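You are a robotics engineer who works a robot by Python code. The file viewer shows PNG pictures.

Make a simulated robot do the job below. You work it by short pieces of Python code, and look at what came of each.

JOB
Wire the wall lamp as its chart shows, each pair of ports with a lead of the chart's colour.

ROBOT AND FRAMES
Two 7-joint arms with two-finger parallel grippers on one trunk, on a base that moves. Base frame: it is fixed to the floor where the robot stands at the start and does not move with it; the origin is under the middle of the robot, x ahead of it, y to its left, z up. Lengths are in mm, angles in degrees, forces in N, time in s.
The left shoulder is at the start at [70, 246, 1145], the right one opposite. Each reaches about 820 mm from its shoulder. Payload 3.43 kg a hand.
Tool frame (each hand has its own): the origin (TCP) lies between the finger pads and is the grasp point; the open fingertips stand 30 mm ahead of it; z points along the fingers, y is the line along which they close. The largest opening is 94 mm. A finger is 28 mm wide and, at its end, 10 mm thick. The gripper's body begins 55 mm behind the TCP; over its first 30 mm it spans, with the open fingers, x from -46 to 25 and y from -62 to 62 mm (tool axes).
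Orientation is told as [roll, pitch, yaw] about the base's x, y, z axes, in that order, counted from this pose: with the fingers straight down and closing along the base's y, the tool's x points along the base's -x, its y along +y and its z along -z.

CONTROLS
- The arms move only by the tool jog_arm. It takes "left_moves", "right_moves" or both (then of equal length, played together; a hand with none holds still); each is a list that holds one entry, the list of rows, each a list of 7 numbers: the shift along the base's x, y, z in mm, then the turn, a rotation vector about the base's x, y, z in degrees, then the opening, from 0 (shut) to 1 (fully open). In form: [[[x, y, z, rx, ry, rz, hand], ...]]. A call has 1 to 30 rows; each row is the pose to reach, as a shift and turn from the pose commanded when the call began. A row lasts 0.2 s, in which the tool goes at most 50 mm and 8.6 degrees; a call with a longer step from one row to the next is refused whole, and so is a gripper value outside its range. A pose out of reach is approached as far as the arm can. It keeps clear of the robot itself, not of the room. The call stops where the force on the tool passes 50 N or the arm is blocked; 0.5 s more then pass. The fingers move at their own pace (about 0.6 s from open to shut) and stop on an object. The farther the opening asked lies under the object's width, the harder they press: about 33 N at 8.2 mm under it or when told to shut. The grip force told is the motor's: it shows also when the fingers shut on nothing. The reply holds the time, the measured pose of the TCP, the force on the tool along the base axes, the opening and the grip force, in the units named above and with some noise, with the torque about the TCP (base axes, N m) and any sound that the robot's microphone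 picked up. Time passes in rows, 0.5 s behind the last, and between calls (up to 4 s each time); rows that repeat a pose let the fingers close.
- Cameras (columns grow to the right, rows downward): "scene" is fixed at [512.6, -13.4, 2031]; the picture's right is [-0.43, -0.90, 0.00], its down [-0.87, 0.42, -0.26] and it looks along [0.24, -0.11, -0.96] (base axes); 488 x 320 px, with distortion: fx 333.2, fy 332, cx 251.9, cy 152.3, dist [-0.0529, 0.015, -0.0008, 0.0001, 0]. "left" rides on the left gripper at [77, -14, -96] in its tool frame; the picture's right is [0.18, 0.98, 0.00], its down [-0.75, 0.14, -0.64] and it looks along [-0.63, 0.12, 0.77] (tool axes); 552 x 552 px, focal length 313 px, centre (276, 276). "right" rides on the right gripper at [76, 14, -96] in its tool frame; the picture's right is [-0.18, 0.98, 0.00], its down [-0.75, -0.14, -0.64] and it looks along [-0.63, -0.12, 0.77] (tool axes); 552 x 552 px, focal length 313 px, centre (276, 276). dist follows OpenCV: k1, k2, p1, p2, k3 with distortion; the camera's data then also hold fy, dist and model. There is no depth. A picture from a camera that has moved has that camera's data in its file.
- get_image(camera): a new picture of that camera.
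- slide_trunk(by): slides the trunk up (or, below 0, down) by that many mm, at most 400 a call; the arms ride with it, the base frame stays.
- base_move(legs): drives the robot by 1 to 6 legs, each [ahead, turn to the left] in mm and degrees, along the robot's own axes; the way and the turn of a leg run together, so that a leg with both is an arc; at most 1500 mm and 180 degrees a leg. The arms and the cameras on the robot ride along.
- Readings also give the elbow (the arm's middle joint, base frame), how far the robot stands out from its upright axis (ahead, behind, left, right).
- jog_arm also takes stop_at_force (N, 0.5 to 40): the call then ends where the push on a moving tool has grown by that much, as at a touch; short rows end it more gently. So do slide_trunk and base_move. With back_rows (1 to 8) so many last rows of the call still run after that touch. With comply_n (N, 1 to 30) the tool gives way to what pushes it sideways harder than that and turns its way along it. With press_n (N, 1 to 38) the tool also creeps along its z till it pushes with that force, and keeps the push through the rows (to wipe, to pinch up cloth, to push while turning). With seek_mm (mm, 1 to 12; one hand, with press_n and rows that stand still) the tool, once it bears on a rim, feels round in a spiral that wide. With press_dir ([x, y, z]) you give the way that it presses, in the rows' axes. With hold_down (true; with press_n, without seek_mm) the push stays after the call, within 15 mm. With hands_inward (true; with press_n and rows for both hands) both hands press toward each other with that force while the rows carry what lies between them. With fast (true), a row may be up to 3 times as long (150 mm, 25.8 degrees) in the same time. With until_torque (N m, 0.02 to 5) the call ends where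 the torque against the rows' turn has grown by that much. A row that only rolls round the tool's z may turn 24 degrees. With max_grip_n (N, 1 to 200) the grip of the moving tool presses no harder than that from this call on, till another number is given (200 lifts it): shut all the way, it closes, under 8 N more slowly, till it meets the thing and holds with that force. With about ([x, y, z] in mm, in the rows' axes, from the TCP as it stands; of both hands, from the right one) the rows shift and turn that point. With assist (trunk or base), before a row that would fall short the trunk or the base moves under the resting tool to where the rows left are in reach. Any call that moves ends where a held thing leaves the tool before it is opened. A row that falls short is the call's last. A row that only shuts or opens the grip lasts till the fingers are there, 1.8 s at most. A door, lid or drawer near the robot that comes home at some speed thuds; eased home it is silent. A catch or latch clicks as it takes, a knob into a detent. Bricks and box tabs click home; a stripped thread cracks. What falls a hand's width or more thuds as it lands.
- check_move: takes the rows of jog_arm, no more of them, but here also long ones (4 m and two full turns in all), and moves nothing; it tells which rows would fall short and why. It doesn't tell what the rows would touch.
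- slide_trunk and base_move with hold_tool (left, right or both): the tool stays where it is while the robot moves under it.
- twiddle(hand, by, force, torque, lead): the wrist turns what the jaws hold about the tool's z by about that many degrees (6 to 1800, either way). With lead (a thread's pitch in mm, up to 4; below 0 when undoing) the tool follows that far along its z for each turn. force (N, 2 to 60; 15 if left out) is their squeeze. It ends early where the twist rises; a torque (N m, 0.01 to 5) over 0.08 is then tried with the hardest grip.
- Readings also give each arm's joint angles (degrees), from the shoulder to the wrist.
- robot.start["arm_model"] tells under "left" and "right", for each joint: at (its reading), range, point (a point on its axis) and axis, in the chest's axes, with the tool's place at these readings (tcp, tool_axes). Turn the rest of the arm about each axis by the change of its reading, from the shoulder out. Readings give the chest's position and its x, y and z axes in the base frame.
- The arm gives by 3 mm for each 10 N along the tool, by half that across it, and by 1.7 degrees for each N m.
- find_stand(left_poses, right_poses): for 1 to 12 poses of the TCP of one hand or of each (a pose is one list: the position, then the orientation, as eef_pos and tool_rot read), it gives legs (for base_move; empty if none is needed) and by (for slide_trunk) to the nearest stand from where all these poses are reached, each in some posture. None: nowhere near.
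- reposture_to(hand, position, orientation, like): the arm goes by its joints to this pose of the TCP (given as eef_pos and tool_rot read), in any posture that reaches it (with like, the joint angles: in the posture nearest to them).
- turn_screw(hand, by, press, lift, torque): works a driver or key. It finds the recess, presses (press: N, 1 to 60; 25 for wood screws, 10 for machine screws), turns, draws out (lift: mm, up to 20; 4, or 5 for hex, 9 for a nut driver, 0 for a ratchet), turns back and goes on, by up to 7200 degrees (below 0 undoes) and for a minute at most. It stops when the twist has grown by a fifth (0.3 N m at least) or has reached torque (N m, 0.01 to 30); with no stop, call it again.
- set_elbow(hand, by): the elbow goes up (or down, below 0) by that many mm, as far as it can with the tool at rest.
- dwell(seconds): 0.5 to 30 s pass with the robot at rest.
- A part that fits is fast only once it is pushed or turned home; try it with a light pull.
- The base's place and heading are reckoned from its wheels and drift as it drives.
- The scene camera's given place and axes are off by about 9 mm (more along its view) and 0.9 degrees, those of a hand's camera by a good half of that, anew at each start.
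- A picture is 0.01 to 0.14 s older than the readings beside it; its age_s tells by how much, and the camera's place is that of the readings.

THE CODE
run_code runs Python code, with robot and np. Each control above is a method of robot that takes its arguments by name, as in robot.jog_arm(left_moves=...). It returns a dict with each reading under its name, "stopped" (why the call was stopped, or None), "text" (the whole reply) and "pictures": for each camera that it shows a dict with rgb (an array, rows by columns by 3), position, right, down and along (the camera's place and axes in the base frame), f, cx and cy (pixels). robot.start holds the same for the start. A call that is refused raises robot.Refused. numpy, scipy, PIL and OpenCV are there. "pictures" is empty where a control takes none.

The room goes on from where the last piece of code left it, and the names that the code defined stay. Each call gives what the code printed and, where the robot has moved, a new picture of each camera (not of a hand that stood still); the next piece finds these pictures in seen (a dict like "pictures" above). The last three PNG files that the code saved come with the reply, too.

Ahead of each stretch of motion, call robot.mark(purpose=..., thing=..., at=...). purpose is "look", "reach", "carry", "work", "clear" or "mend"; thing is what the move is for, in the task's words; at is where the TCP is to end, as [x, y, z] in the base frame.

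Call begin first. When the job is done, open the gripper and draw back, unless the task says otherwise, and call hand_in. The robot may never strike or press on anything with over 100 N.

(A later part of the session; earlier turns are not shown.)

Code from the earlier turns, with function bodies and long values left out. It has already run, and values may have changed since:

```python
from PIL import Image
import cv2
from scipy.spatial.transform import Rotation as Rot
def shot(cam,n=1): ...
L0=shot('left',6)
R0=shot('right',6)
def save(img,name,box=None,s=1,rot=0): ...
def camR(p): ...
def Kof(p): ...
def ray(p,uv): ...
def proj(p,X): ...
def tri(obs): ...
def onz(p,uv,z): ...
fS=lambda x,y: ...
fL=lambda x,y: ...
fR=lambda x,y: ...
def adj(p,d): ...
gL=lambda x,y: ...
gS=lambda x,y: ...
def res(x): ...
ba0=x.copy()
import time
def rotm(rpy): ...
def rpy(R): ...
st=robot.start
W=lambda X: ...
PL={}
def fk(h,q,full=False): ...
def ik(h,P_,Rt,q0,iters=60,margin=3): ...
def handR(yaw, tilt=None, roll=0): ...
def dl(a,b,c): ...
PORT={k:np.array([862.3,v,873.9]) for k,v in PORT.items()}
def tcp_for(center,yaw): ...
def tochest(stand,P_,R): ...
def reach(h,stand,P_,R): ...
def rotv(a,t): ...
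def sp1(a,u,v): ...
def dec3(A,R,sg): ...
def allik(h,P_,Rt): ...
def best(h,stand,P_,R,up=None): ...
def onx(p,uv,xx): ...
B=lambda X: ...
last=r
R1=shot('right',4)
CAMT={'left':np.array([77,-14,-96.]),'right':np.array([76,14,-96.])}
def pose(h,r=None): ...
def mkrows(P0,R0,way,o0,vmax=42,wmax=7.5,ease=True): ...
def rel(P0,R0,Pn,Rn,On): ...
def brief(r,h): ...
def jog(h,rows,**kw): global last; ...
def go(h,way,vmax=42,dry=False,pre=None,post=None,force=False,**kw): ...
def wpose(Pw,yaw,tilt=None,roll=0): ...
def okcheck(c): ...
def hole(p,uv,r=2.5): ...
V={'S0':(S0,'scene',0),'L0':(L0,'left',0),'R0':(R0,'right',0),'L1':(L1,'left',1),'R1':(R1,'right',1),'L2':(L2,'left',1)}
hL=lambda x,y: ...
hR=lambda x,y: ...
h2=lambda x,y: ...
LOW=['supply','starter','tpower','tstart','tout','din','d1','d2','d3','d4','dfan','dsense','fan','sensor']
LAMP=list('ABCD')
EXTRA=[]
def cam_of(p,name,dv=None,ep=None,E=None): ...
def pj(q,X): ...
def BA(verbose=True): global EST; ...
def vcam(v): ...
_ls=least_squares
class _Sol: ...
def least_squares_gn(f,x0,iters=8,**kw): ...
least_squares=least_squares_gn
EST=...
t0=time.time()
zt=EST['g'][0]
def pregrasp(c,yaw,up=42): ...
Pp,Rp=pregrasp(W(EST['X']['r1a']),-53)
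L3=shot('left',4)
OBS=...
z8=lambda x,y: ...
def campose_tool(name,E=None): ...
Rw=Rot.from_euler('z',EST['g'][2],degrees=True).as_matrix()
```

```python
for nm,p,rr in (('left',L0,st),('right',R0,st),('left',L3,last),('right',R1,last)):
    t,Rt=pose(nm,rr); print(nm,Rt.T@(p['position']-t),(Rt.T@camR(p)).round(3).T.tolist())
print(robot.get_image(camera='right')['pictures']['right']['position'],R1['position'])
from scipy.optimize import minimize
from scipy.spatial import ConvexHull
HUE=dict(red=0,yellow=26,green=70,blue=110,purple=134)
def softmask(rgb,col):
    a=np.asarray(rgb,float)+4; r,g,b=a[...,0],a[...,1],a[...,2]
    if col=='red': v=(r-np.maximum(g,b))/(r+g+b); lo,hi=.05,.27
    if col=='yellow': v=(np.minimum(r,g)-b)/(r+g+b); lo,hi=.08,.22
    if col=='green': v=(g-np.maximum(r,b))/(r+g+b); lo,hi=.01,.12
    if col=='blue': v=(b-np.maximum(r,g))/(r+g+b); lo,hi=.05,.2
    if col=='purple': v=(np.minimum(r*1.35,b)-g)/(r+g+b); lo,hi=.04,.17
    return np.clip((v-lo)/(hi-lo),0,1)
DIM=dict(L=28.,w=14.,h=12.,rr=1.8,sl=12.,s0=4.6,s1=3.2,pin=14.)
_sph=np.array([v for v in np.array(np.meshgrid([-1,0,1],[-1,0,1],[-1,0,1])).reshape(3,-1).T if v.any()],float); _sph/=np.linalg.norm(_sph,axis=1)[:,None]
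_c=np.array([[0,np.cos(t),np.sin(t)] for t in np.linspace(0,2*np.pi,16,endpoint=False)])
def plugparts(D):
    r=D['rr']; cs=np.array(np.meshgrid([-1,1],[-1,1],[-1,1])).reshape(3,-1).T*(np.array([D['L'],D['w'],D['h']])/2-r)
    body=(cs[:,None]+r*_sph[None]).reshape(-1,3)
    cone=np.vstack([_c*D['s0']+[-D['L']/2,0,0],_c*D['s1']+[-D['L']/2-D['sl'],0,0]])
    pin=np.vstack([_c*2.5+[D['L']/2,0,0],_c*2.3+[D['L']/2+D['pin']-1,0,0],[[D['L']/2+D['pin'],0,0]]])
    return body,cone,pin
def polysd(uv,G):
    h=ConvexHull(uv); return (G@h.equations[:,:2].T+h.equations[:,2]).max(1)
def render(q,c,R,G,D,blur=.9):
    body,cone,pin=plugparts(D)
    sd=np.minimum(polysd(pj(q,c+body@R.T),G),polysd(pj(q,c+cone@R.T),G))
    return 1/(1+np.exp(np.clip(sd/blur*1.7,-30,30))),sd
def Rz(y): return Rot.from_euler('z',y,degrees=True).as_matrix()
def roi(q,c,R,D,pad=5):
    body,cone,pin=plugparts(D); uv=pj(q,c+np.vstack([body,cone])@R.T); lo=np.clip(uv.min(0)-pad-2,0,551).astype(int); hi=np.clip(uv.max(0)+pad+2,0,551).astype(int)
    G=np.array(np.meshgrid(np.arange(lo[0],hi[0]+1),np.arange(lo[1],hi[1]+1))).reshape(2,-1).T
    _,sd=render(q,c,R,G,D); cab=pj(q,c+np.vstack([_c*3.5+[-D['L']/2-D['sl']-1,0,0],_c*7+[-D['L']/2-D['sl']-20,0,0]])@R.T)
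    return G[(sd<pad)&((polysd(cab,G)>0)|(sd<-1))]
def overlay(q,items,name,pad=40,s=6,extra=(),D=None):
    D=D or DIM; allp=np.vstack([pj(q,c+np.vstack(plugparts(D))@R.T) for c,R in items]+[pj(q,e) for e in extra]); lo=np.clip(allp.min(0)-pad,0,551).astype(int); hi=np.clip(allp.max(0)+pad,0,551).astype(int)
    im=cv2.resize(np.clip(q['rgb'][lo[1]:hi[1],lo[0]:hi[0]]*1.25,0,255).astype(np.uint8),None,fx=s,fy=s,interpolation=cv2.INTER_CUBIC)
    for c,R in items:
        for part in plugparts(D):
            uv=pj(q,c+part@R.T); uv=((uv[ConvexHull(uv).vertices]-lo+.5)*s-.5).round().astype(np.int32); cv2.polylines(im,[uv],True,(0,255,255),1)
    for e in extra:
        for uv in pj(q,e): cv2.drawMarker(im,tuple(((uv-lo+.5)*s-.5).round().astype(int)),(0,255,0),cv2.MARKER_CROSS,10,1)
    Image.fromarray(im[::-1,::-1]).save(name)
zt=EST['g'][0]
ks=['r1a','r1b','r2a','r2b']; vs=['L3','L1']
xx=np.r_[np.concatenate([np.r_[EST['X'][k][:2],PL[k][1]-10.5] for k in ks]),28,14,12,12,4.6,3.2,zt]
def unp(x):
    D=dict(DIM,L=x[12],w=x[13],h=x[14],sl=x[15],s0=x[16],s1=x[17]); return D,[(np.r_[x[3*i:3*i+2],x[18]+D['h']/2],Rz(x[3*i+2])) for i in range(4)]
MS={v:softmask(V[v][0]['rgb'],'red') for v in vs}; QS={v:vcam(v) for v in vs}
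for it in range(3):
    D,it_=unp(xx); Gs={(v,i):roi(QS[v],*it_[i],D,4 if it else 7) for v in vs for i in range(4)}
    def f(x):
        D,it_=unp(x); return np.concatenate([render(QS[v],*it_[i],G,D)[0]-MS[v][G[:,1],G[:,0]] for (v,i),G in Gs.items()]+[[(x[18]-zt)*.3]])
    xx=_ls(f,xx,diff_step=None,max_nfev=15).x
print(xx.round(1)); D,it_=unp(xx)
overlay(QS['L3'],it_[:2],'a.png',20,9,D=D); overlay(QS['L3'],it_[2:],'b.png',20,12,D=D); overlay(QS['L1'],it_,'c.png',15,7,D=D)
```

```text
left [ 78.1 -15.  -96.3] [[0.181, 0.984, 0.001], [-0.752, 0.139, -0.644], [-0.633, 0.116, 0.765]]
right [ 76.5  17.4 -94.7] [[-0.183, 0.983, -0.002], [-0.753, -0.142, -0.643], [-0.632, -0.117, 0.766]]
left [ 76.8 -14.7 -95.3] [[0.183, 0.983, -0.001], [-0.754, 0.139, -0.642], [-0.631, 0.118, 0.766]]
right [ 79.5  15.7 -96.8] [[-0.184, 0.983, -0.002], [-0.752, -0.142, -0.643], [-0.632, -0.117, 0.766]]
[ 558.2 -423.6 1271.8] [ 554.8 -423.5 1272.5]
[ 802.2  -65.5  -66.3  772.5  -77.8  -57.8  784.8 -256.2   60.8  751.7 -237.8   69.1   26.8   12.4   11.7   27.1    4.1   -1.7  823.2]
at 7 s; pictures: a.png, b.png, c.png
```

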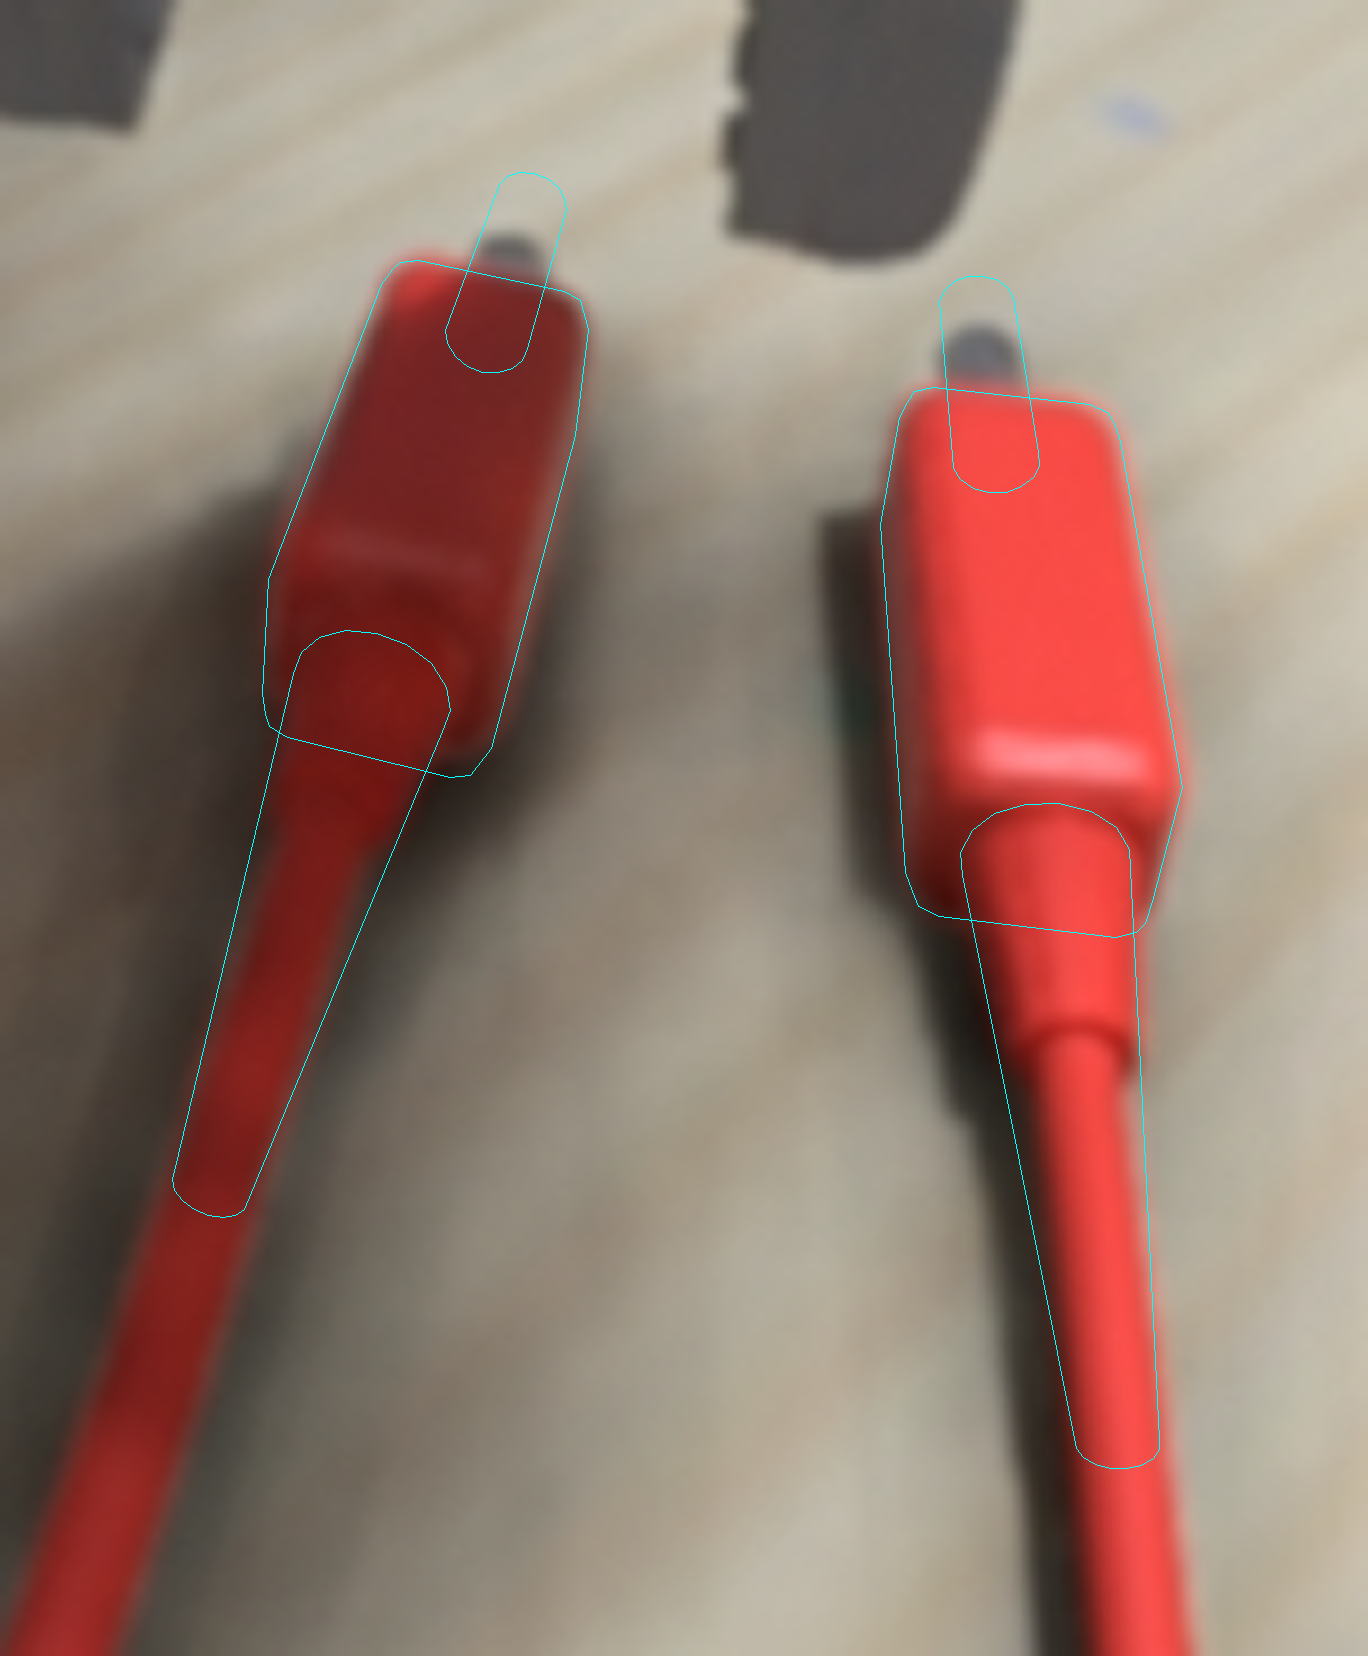

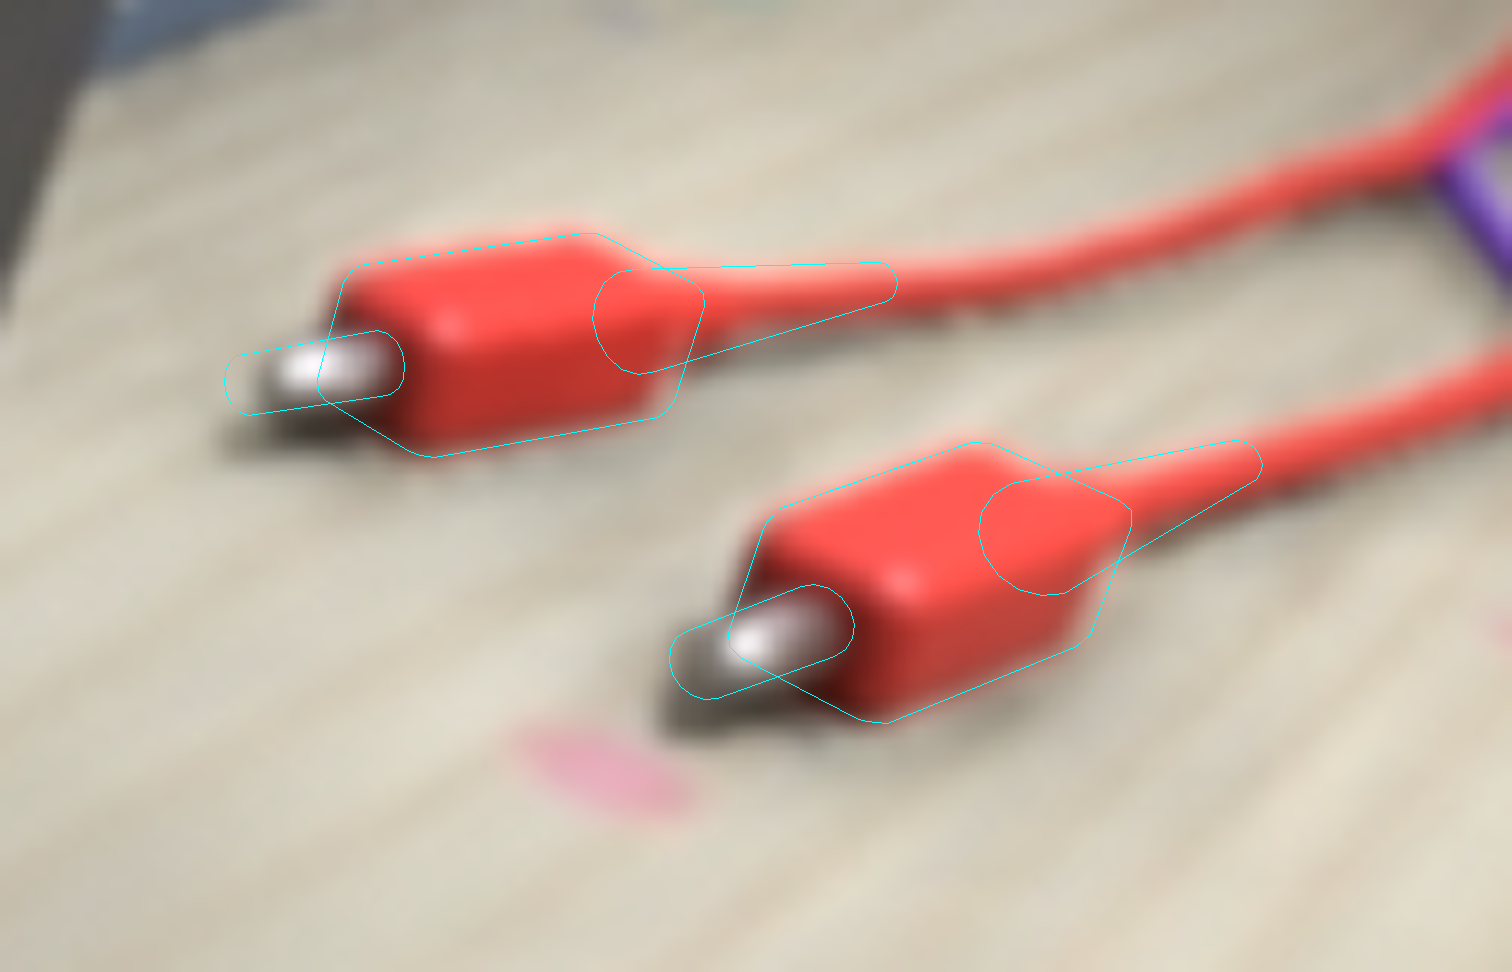

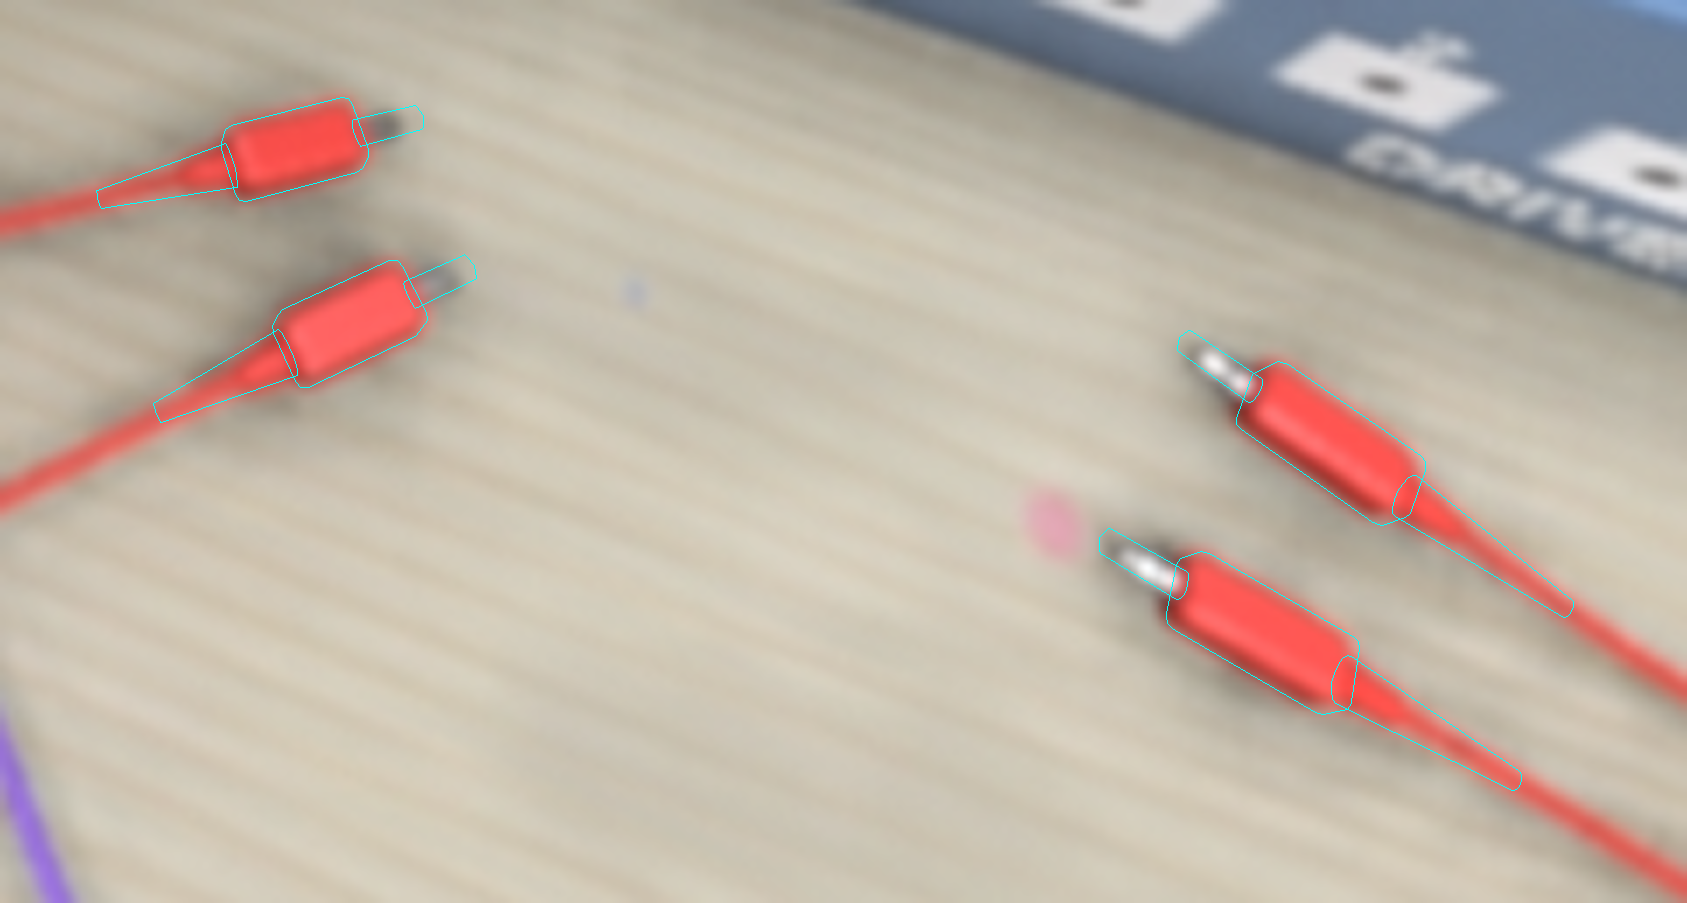

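```python
def nomcam(name):
    s=1 if name=='left' else -1; ph=np.radians(10.5); a=np.radians(40)
    al=np.array([-np.sin(a)*np.cos(ph),s*np.sin(a)*np.sin(ph),np.cos(a)]); ri=np.array([s*np.sin(ph),np.cos(ph),0]); dn=np.cross(al,ri)
    return dict(position=np.array([76.5,-s*14.1,-96.]),right=ri,down=dn,along=al,f=313.4,cx=276.,cy=276.)
def campose_tool(name,E=None): return cam_of(nomcam(name),name,None,None,E)
def toolpose_from(p,name):
    n=nomcam(name); Rt=camR(p)@camR(n).T; return np.array(p['position'])-Rt@n['position'],Rt
TIPS=[('left',gL(1018,576),1,1,94),('left',gL(424,473),1,-1,94),('left',gL(958,699),-1,1,94),('left',gL(430,612),-1,-1,94),('left',z8(208,420),1,1,25.9),('left',z8(735,510),1,-1,25.9),('left',h2(657,320),-1,1,25.9),
      ('right',gL(424,551),1,-1,94),('right',gL(1022,437),1,1,94),('right',gL(487,679),-1,-1,94),('right',gL(1018,584),-1,1,94)]
TIPG={}
def tipres(E):
    qs={n:campose_tool(n,E) for n in ('left','right')}
    def f(g): return np.concatenate([(pj(qs[n],[sx*g[0]+g[3],sy*(o/2+g[1]),30+g[2]])[0]-uv)/.8 for n,uv,sx,sy,o in TIPS]+[(g-[13.7,1.5,0,0])/[.7,1.5,1.5,.7]])
    g=np.array([13.7,1.5,0,0.]); r=f(g); J=np.array([(f(g+1e-3*e)-r)/1e-3 for e in np.eye(4)]).T; d=np.linalg.lstsq(J,-r,rcond=None)[0]; TIPG['g']=g+d
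    return r+J@d
EXTRA[:]=[tipres]
BA(); print(TIPG, tipres(EST).round(1)); Rw=Rot.from_euler('z',EST['g'][2],degrees=True).as_matrix(); zt=EST['g'][0]
DIM=dict(L=26.,w=12.,h=12.,rr=1.8,sl=10.,s0=4.2,s1=3.1,pin=11.5)
def fitplug(q,col,c0,yaw0,z=None,freez=False,pads=(9,5,4),mask=None):
    M=softmask(q['rgb'],col); z=zt+6 if z is None else z; x=np.r_[c0[:2],yaw0,z]
    for pad in pads:
        G=roi(q,np.r_[x[:2],x[3]],Rz(x[2]),DIM,pad)
        if mask is not None: G=G[mask[G[:,1],G[:,0]]]
        f=lambda y:np.r_[render(q,np.r_[y[:2],y[3]],Rz(y[2]),G,DIM,.9 if pad<6 else 2)[0]-M[G[:,1],G[:,0]],(y[3]-z)*(0.01 if freez else 30)]
        s=_ls(f,x,max_nfev=20); x=s.x
    return np.r_[x[:2],x[3]],x[2],np.sqrt(np.mean(s.fun**2))
q=vcam('L3')
for k in ('r1a','r1b'):
    print(fitplug(q,'red',EST['X'][k],PL[k][1]-10.5),fitplug(q,'red',EST['X'][k],PL[k][1]-10.5,freez=True))
print(EST['v']['L3'],toolpose_from(L3,'left')[0],pose('left')[0])
```

```text
cams [[-1.41  3.98  8.87 -0.26  0.45 -0.3 ]
 [-0.04  0.91  7.13  0.21  0.09  0.04]
 [-0.56  3.64  8.29 -0.38 -0.42  0.72]] 
sd [0.37 0.9  0.89 0.13 0.13 0.1  0.45 0.96 0.92 0.16 0.15 0.12] 
ep [ 0.9   0.52 -0.04] g [ 821.48  866.15  -10.46  871.7  1011.02  909.66] sd [1.31 1.22 0.14 0.86 1.34 1.15] rms 0.48
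{'g': array([13.1,  1. , -1.7,  0.2])} [-1.2 -1.3 -0.5 -0.4 -0.3 -1.7 -0.1  2.   0.6  0.3  0.3  0.2  1.1  0.8  0.5  0.   0.7  0.4 -0.8 -1.8 -0.4  1.2 -0.8 -0.3 -1.1  0.3]
(array([802.4, -66.9, 827.5]), np.float64(-66.66381933441676), np.float64(0.12493300175636524)) (array([800.6, -64.2, 830.7]), np.float64(-66.48148382197223), np.float64(0.10613896100883624))
(array([772.5, -79.3, 827.5]), np.float64(-57.38534830273538), np.float64(0.15531448985931764)) (array([770.8, -73.8, 833.3]), np.float64(-57.88041389421581), np.float64(0.08134307656909011))
[-0.1 -0.2  0.   0.  -0.  -0. ] [796.8 -54.8 892.1] [797.2 -54.6 893. ]
at 7 s; pictures: none, as the robot has not moved
```

```python
TILT=23.
def dirv(y): return np.array([np.cos(np.radians(y)),np.sin(np.radians(y)),0])
yaw=-66.5; c=np.array([801.6,-65.7,828])
Pt=c-14.1*dirv(yaw); Pt[2]=860; Rg=handR(yaw)
P0=(toolpose_from(L3,'left')[0]+pose('left')[0])/2; R0=toolpose_from(L3,'left')[1]
rv=np.degrees(Rot.from_matrix(Rg@R0.T).as_rotvec()); d=Pt-P0; print(d,rv)
o=0.25
rows=[[*(d[:2]*min(1,f*2)),d[2]*f,*(rv*min(1,f*2)),o] for f in (.25,.5,.75,1)]+[[d[0],d[1],d[2]-1.2*i,*rv,o] for i in range(1,11)]
robot.mark(purpose='reach',thing='red lead',at=(Pt-[0,0,5]).tolist())
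r=jog('left',np.array(rows).round(3).tolist(),stop_at_force=3)
L4=shot('left',4); print(toolpose_from(L4,'left')[0],pose('left')[0])
save(L4['rgb'],'a.png',(180,130,380,330),6,180)
```

```text
[ -1.    2.  -32.6] [ 1.5  0.7 -3.5]
  t 10.0 stop: stopped in row 12 (left hand): the force on the tool changed by as much as was asked; the commanded pose now lies on the row's line, as far along as the tool got | W [790.8  91.1 853.6] rot [0.0, -23.0, -66.8] F(w) [ 0.9 -0.1  0.1] open 23.6 grip 0.1 q [100.  10.  58.  80. -60. -45.   7.] chest z 1144.4
   > left joints allow a turn about the tool's z of: [180.0, -220.0]
   > stopped in row 12 (left hand): the force on the tool changed by as much as was asked; the commanded pose now lies on the row's line, as far along as the tool got
[795.2 -54.2 852.2] [794.2 -53.9 853.6]
at 10 s; pictures: scene, left, a.png
```

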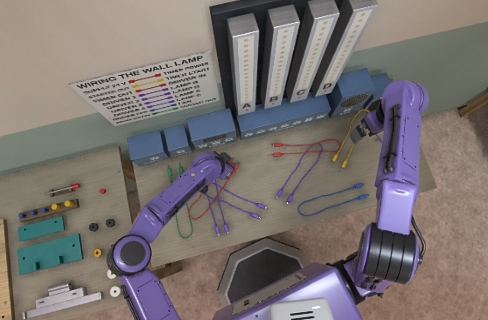

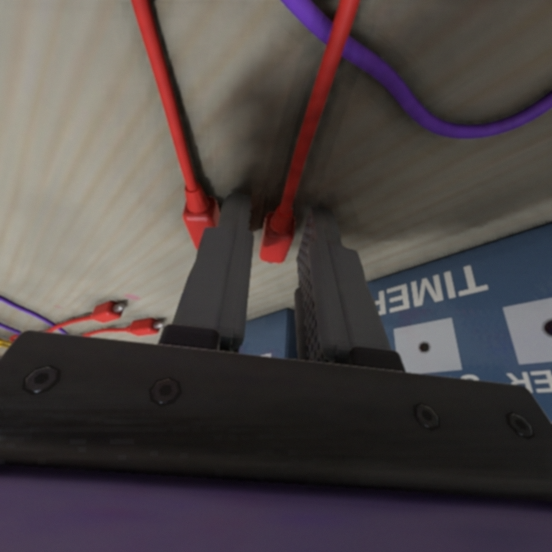

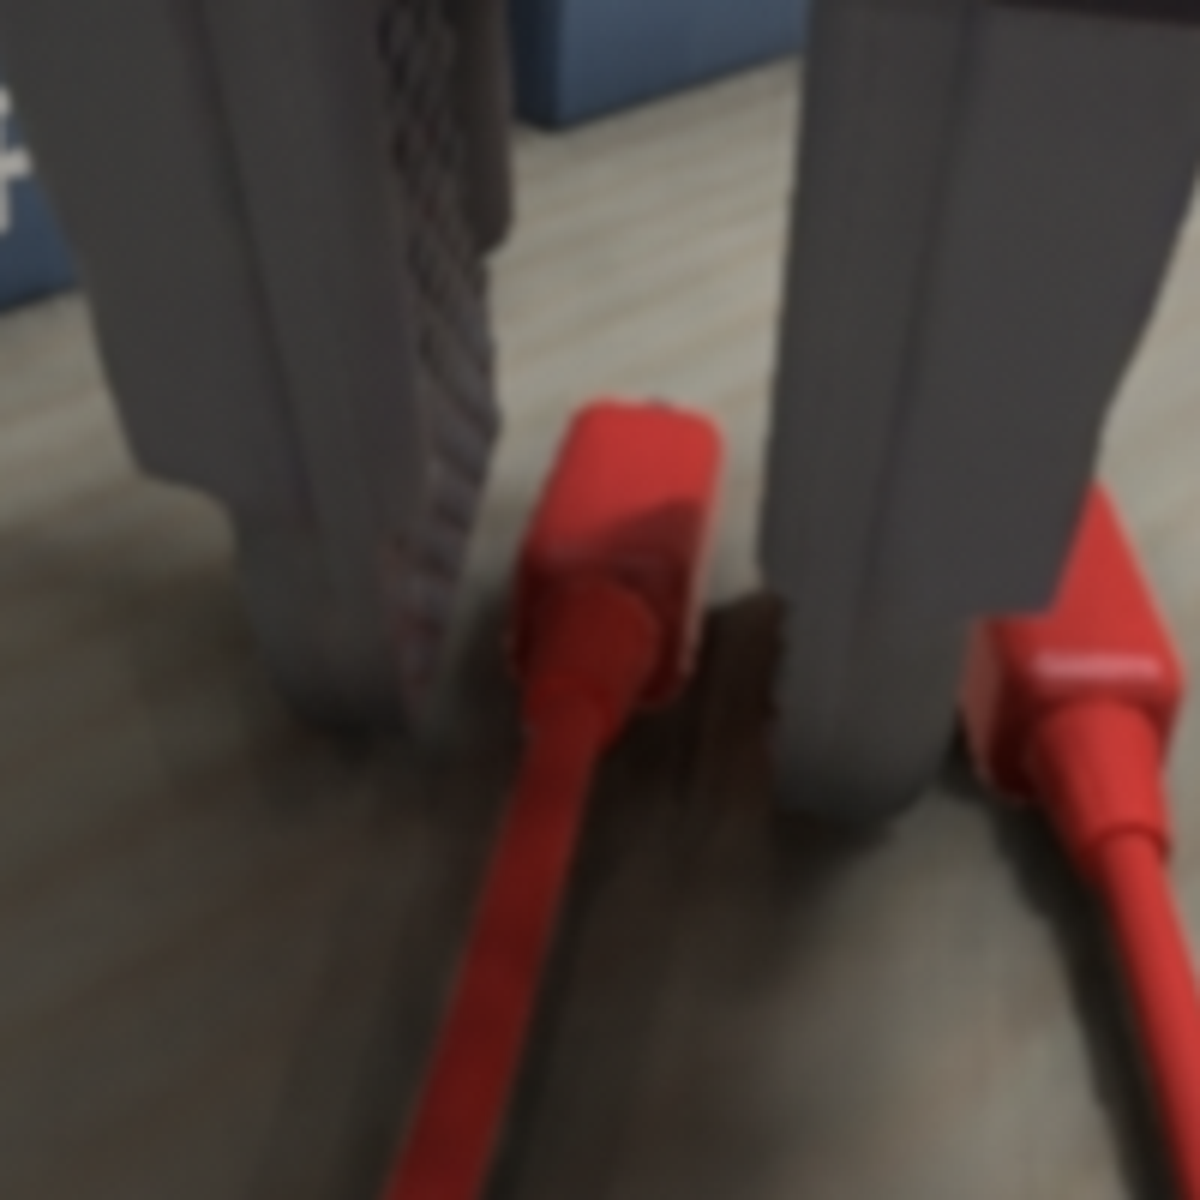

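```python
V['L4']=(L4,'left',1)
def addholes(v,keys,show=True,tol=9):
    p,name,ep=V[v]; q=cam_of(p,name); got=[]
    for k in keys:
        X=EST['X'][k]; uv=pj(q,X)[0]; dep=(X-q['position'])@q['along']
        if dep<20 or uv.min()<10 or uv.max()>541: continue
        rad=max(2.5,4.3*313/dep*(1+np.sum((uv-276)**2)/313**2)**.5)
        g=cv2.GaussianBlur(p['rgb'].mean(2).astype(np.float32),(0,0),1.2); x0,y0=uv.round().astype(int); n=int(min(tol,rad))
        sub=g[y0-n:y0+n+1,x0-n:x0+n+1]; j=np.unravel_index(sub.argmin(),sub.shape)
        try: u=hole(p,[x0-n+j[1],y0-n+j[0]],rad)
        except Exception as e: continue
        print('  ',v,k,'pred',uv,'seen',u,'diff',u-uv); got.append((v,k,u,.35))
    return got
OBS+=addholes('L4',['tstart'])
OBS+=[('L4','pink',np.array([131.5,297.5]),1.2)]
BA(); Rw=Rot.from_euler('z',EST['g'][2],degrees=True).as_matrix(); zt=EST['g'][0]
q=vcam('L4'); Pt_,Rt_=toolpose_from(L4,'left'); Pt_=Pt_+EST['v']['L4'][:3]
for z in (826,827.5,829):
    a=fitplug(vcam('L3'),'red',[801.6,-65.7],-66.5,z); b=fitplug(q,'red',[801.6,-65.7],-66.5,z)
    print(z,a,b,'rel',(b[0]-Pt_)@Rz(-66.5))
b=fitplug(q,'red',[801.6,-65.7],-66.5,zt+6); overlay(q,[(b[0],Rz(b[1]))],'a.png',25,9,extra=[Pt_+np.array([[sx*14,sy*13,30] for sx in(1,-1) for sy in (1,-1)])@Rt_.T])
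```

```text
L4 tstart pred [426.1 348.3] seen [423.8 346.9] diff [-2.2 -1.5]
cams [[-1.46  3.98  8.42 -0.26  0.45 -0.31]
 [-0.03  0.94  6.81  0.23  0.09  0.04]
 [-0.5   3.66  8.03 -0.36 -0.46  0.72]] 
sd [0.36 0.9  0.86 0.13 0.13 0.1  0.44 0.96 0.9  0.16 0.15 0.12] 
ep [ 0.82  0.44 -0.05] g [ 821.33  865.87  -10.45  871.62 1010.93  909.55] sd [1.21 1.12 0.14 0.76 1.33 1.11] rms 0.48
826 (array([802.9, -68.1, 826. ]), np.float64(-66.76175081553865), np.float64(0.14156816377989512)) (array([803.7, -69.2, 826. ]), np.float64(-66.34062774129264), np.float64(0.18636667110487415)) rel [ 17.6   1.5 -26.5]
827.5 (array([802. , -66.9, 827.5]), np.float64(-66.63712682291482), np.float64(0.12321788406336057)) (array([802.7, -67.6, 827.5]), np.float64(-66.13161886627525), np.float64(0.15672366660159964)) rel [ 15.6   1.2 -25. ]
829 (array([801.2, -65.6, 829. ]), np.float64(-66.54798514825582), np.float64(0.11069767332679026)) (array([801.5, -65.6, 829. ]), np.float64(-65.87503964980229), np.float64(0.13858552013391595)) rel [ 13.4   0.9 -23.5]
at 10 s; pictures: a.png
```

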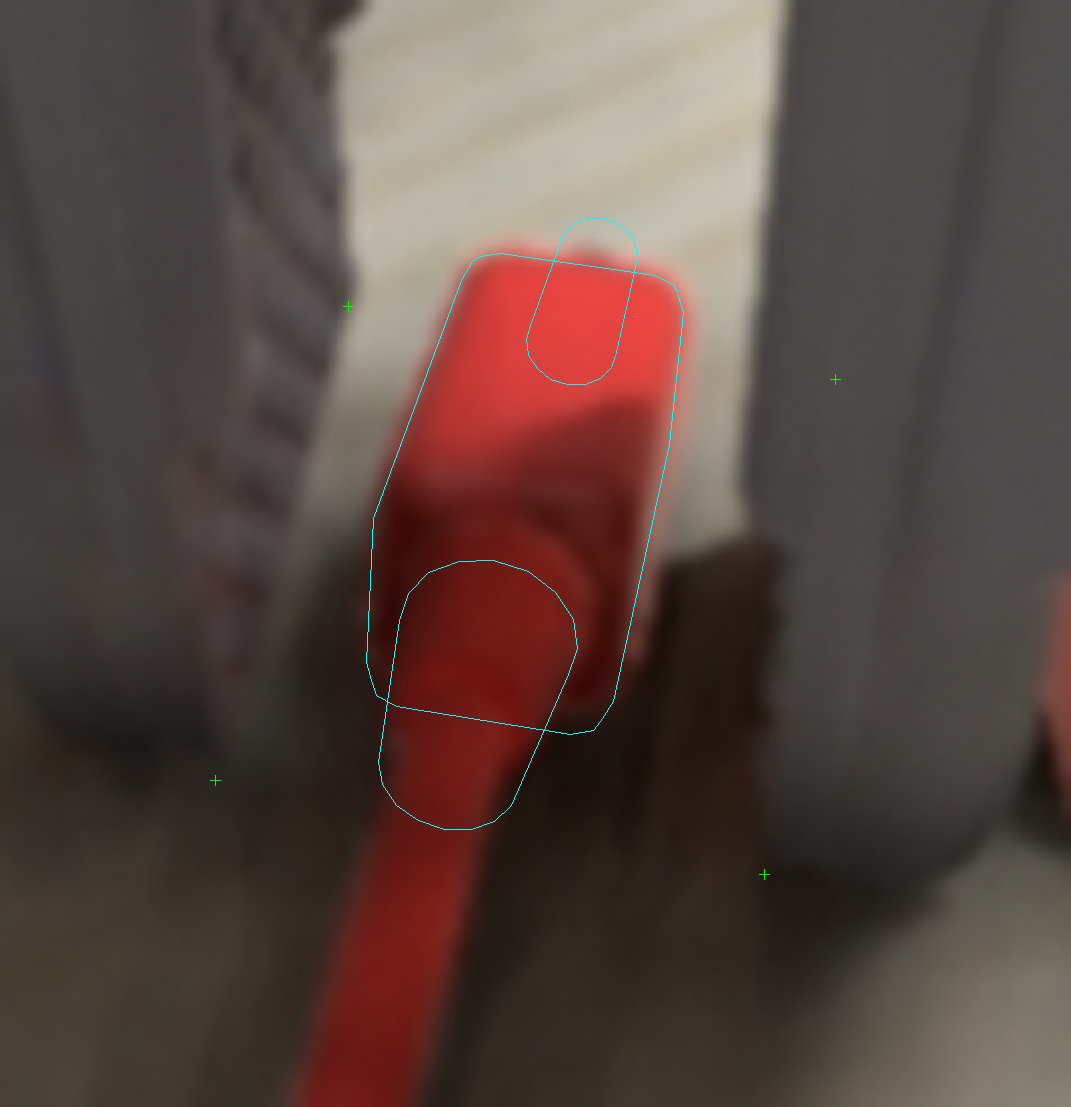

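```python
DIM=dict(L=24.5,w=12.4,h=12.4,rr=1.8,sl=10.,s0=4.3,s1=3.1,pin=10.5)
PORTW=lambda k:W(EST['X'][k])
d=Rz(-66.5)@np.array([2.0,1.1,0.5])
robot.mark(purpose='reach',thing='red lead',at=(pose('left')[0]+d).tolist())
r=jog('left',[[*d,0,0,0,0.2],[*d,0,0,0,0],[*d,0,0,0,0]])
L5=shot('left',3)
if 4<r['left_opening']<14:
    P0,R0=pose('left'); pw=PORTW('supply'); tgt=wpose(pw+[-49,0,26.5],0)
    robot.mark(purpose='carry',thing='red lead to SUPPLY 24 V',at=tgt[0].tolist())
    go('left',[(P0+[-3,5,40],R0,0),(*wpose([785,240,918],-22),0),(*tgt,0)],vmax=35)
    L6=shot('left',4); print(toolpose_from(L6,'left')[0],pose('left')[0],tgt[0])
    save(L6['rgb'],'b.png',(180,130,380,330),6,180)
save(L5['rgb'],'a.png',(180,130,380,330),6,180)
```

```text
t 10.8 stop: None | W [793.6  91.  852.7] rot [0.1, -23.0, -66.8] F(w) [ 0.9  1.1 -0.7] open 11.8 grip 33.1 q [100.  10.  58.  79. -59. -46.   7.] chest z 1144.5
   > left joints allow a turn about the tool's z of: [180.0, -220.0]
  rows 10 check: every row is in reach
  t 13.4 stop: None | W [820.7 331.8 892.6] rot [-0.1, -22.9, -10.5] F(w) [-0.5  0.1 -0.4] open 11.8 grip 33.6 q [119.  24.  34.  89. -65. -40.  54.] chest z 1144.7
   > left joints allow a turn about the tool's z of: [230.0, -200.0]
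[867.6 177.8 891.6] [867.3 177.5 892.6] [869.6 179.6 892.4]
at 13 s; pictures: scene, left, b.png, a.png
```

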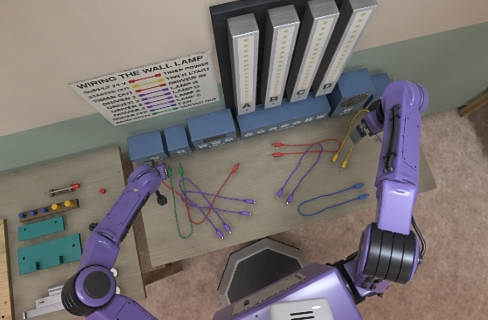

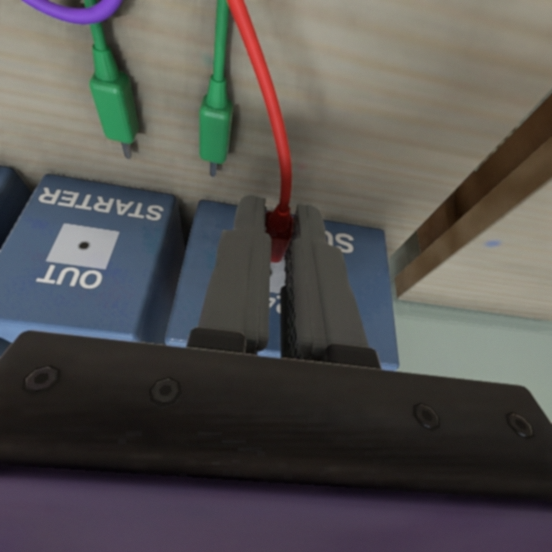

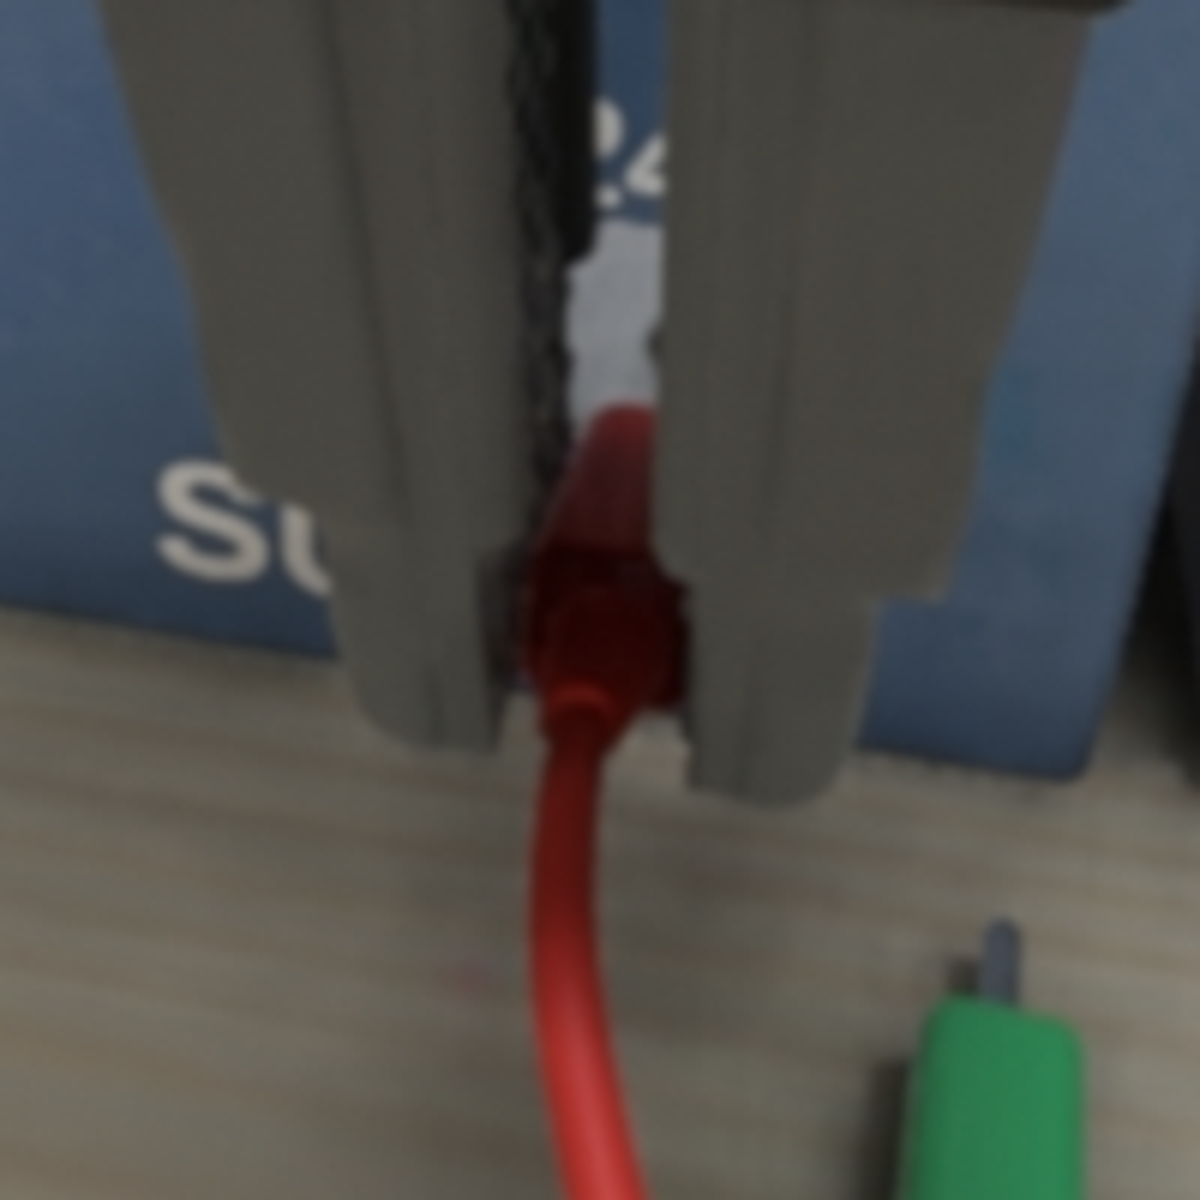

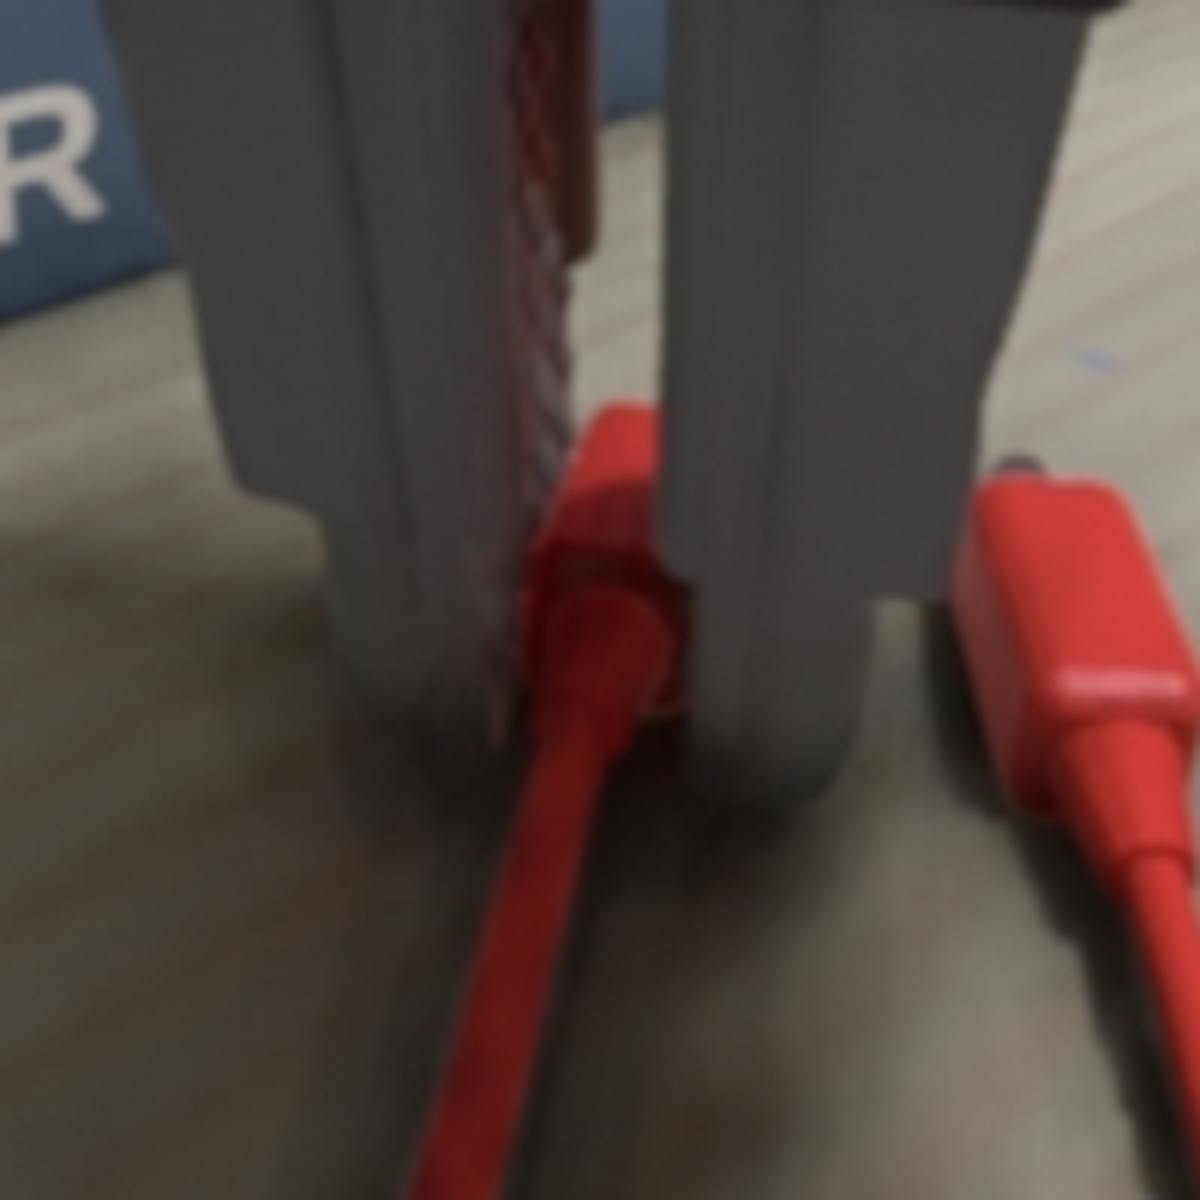

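```python
V['L5']=(L5,'left',1); V['L6']=(L6,'left',1)
OBS+=addholes('L5',['tstart'])+addholes('L6',['starter'])
z6=lambda x,y:(380-(x+.5)/6-.5,330-(y+.5)/6-.5)
OBS+=[('L5','sp3',np.array(z6(1098,359)),.6)]
BA(); Rw=Rot.from_euler('z',EST['g'][2],degrees=True).as_matrix(); zt=EST['g'][0]
def toolpose_v(v):
    p,name,ep=V[v]; q=vcam(v); n=campose_tool(name); Rt=camR(q)@camR(n).T; return q['position']-Rt@n['position'],Rt
for v in ('L4','L5','L6'): print(v,W(toolpose_v(v)[0]),rpy(toolpose_v(v)[1]),EST['v'][v].round(2).tolist())
print(PORTW('supply'),PORTW('starter'))
q=vcam('L6'); Pt_,Rt_=toolpose_v('L6')
c=Pt_+Rw@np.array([14.3,0,zt+6.2-toolpose_v('L5')[0][2]])
ring=lambda k,r=3:EST['X'][k]+(_c*r)@Rw.T
overlay(q,[(c,Rw)],'a.png',25,9,extra=[ring('supply')[::2]])
print('hole edge seen',z6(647,345),'pred centre',pj(q,EST['X']['supply']))
```

```text
L5 tstart pred [422.4 346. ] seen [422.7 345.7] diff [ 0.4 -0.3]
   L6 starter pred [ 86.3 245.1] seen [ 83.6 245.1] diff [-2.7 -0.1]
cams [[-1.52  3.99  9.29 -0.27  0.46 -0.32]
 [-0.03  1.09  7.19  0.27  0.08  0.04]
 [-0.51  3.75  8.33 -0.35 -0.44  0.72]] 
sd [0.35 0.87 0.77 0.12 0.13 0.09 0.44 0.95 0.85 0.16 0.14 0.12] 
ep [ 1.04  0.4  -0.05] g [ 821.5   865.93  -10.44  871.54 1010.91  909.48] sd [1.15 1.07 0.13 0.69 1.32 1.08] rms 0.48
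L4 [791.9  91.2 852.6] [  0.  -23.  -66.7] [0.07, 0.48, 0.42, 0.02, -0.03, -0.02]
L5 [793.   91.2 853. ] [ -0.  -23.  -66.7] [0.06, -0.21, 0.13, 0.01, -0.02, -0.01]
L6 [821.  332.3 891.4] [ -0.2 -22.9 -10.3] [0.09, 0.27, -0.21, 0.02, 0.0, 0.01]
[871.6 333.7 865.9] [871.5 238.6 865.9]
hole edge seen (271.5833333333333, 271.9166666666667) pred centre [[265.9 271.8]]
at 13 s; pictures: a.png
```

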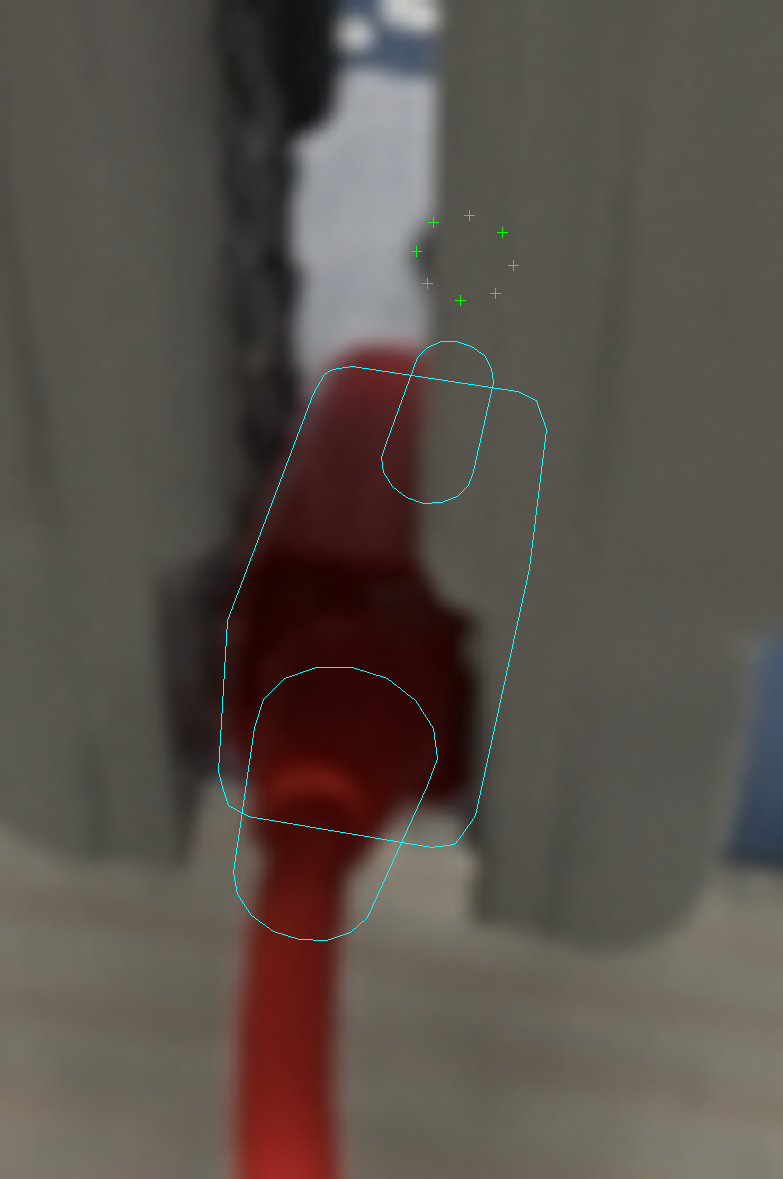

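```python
robot.mark(purpose='work',thing='red plug into SUPPLY 24 V',at=B([843,333.7,891.2]).tolist())
corr=np.array([0,1.4,-0.2]); xs=[2,5,7.5]+list(np.arange(9,27.1,1.2))
rv=np.degrees(Rot.from_matrix(Rw@handR(0)@Rt_.T).as_rotvec())
rows=[[*B(corr*min(1,(i+1)/2)+[x_,0,0]),*rv,0] for i,x_ in enumerate(xs)]
r=jog('left',np.array(rows).round(3).tolist(),stop_at_force=14); print(r['left_ft_torque'])
L7=shot('left',4); print(W(toolpose_from(L7,'left')[0]))
save(L7['rgb'],'a.png',(180,130,380,330),6,180)
```

```text
t 17.5 stop: stopped in row 18 (left hand): the force on the tool changed by as much as was asked; the commanded pose now lies on the row's line, as far along as the tool got | W [838.4 332.6 892.5] rot [-0.1, -22.6, -10.5] F(w) [-3.6 -0.5  0.4] open 11.8 grip 33.1 q [116.  23.  36.  84. -61. -42.  50.] chest z 1144.3
   > left joints allow a turn about the tool's z of: [230.0, -200.0]
   > stopped in row 18 (left hand): the force on the tool changed by as much as was asked; the commanded pose now lies on the row's line, as far along as the tool got
[0.02, 0.1, 0.04]
[837.4 333.  892.9]
at 18 s; pictures: scene, left, a.png
```

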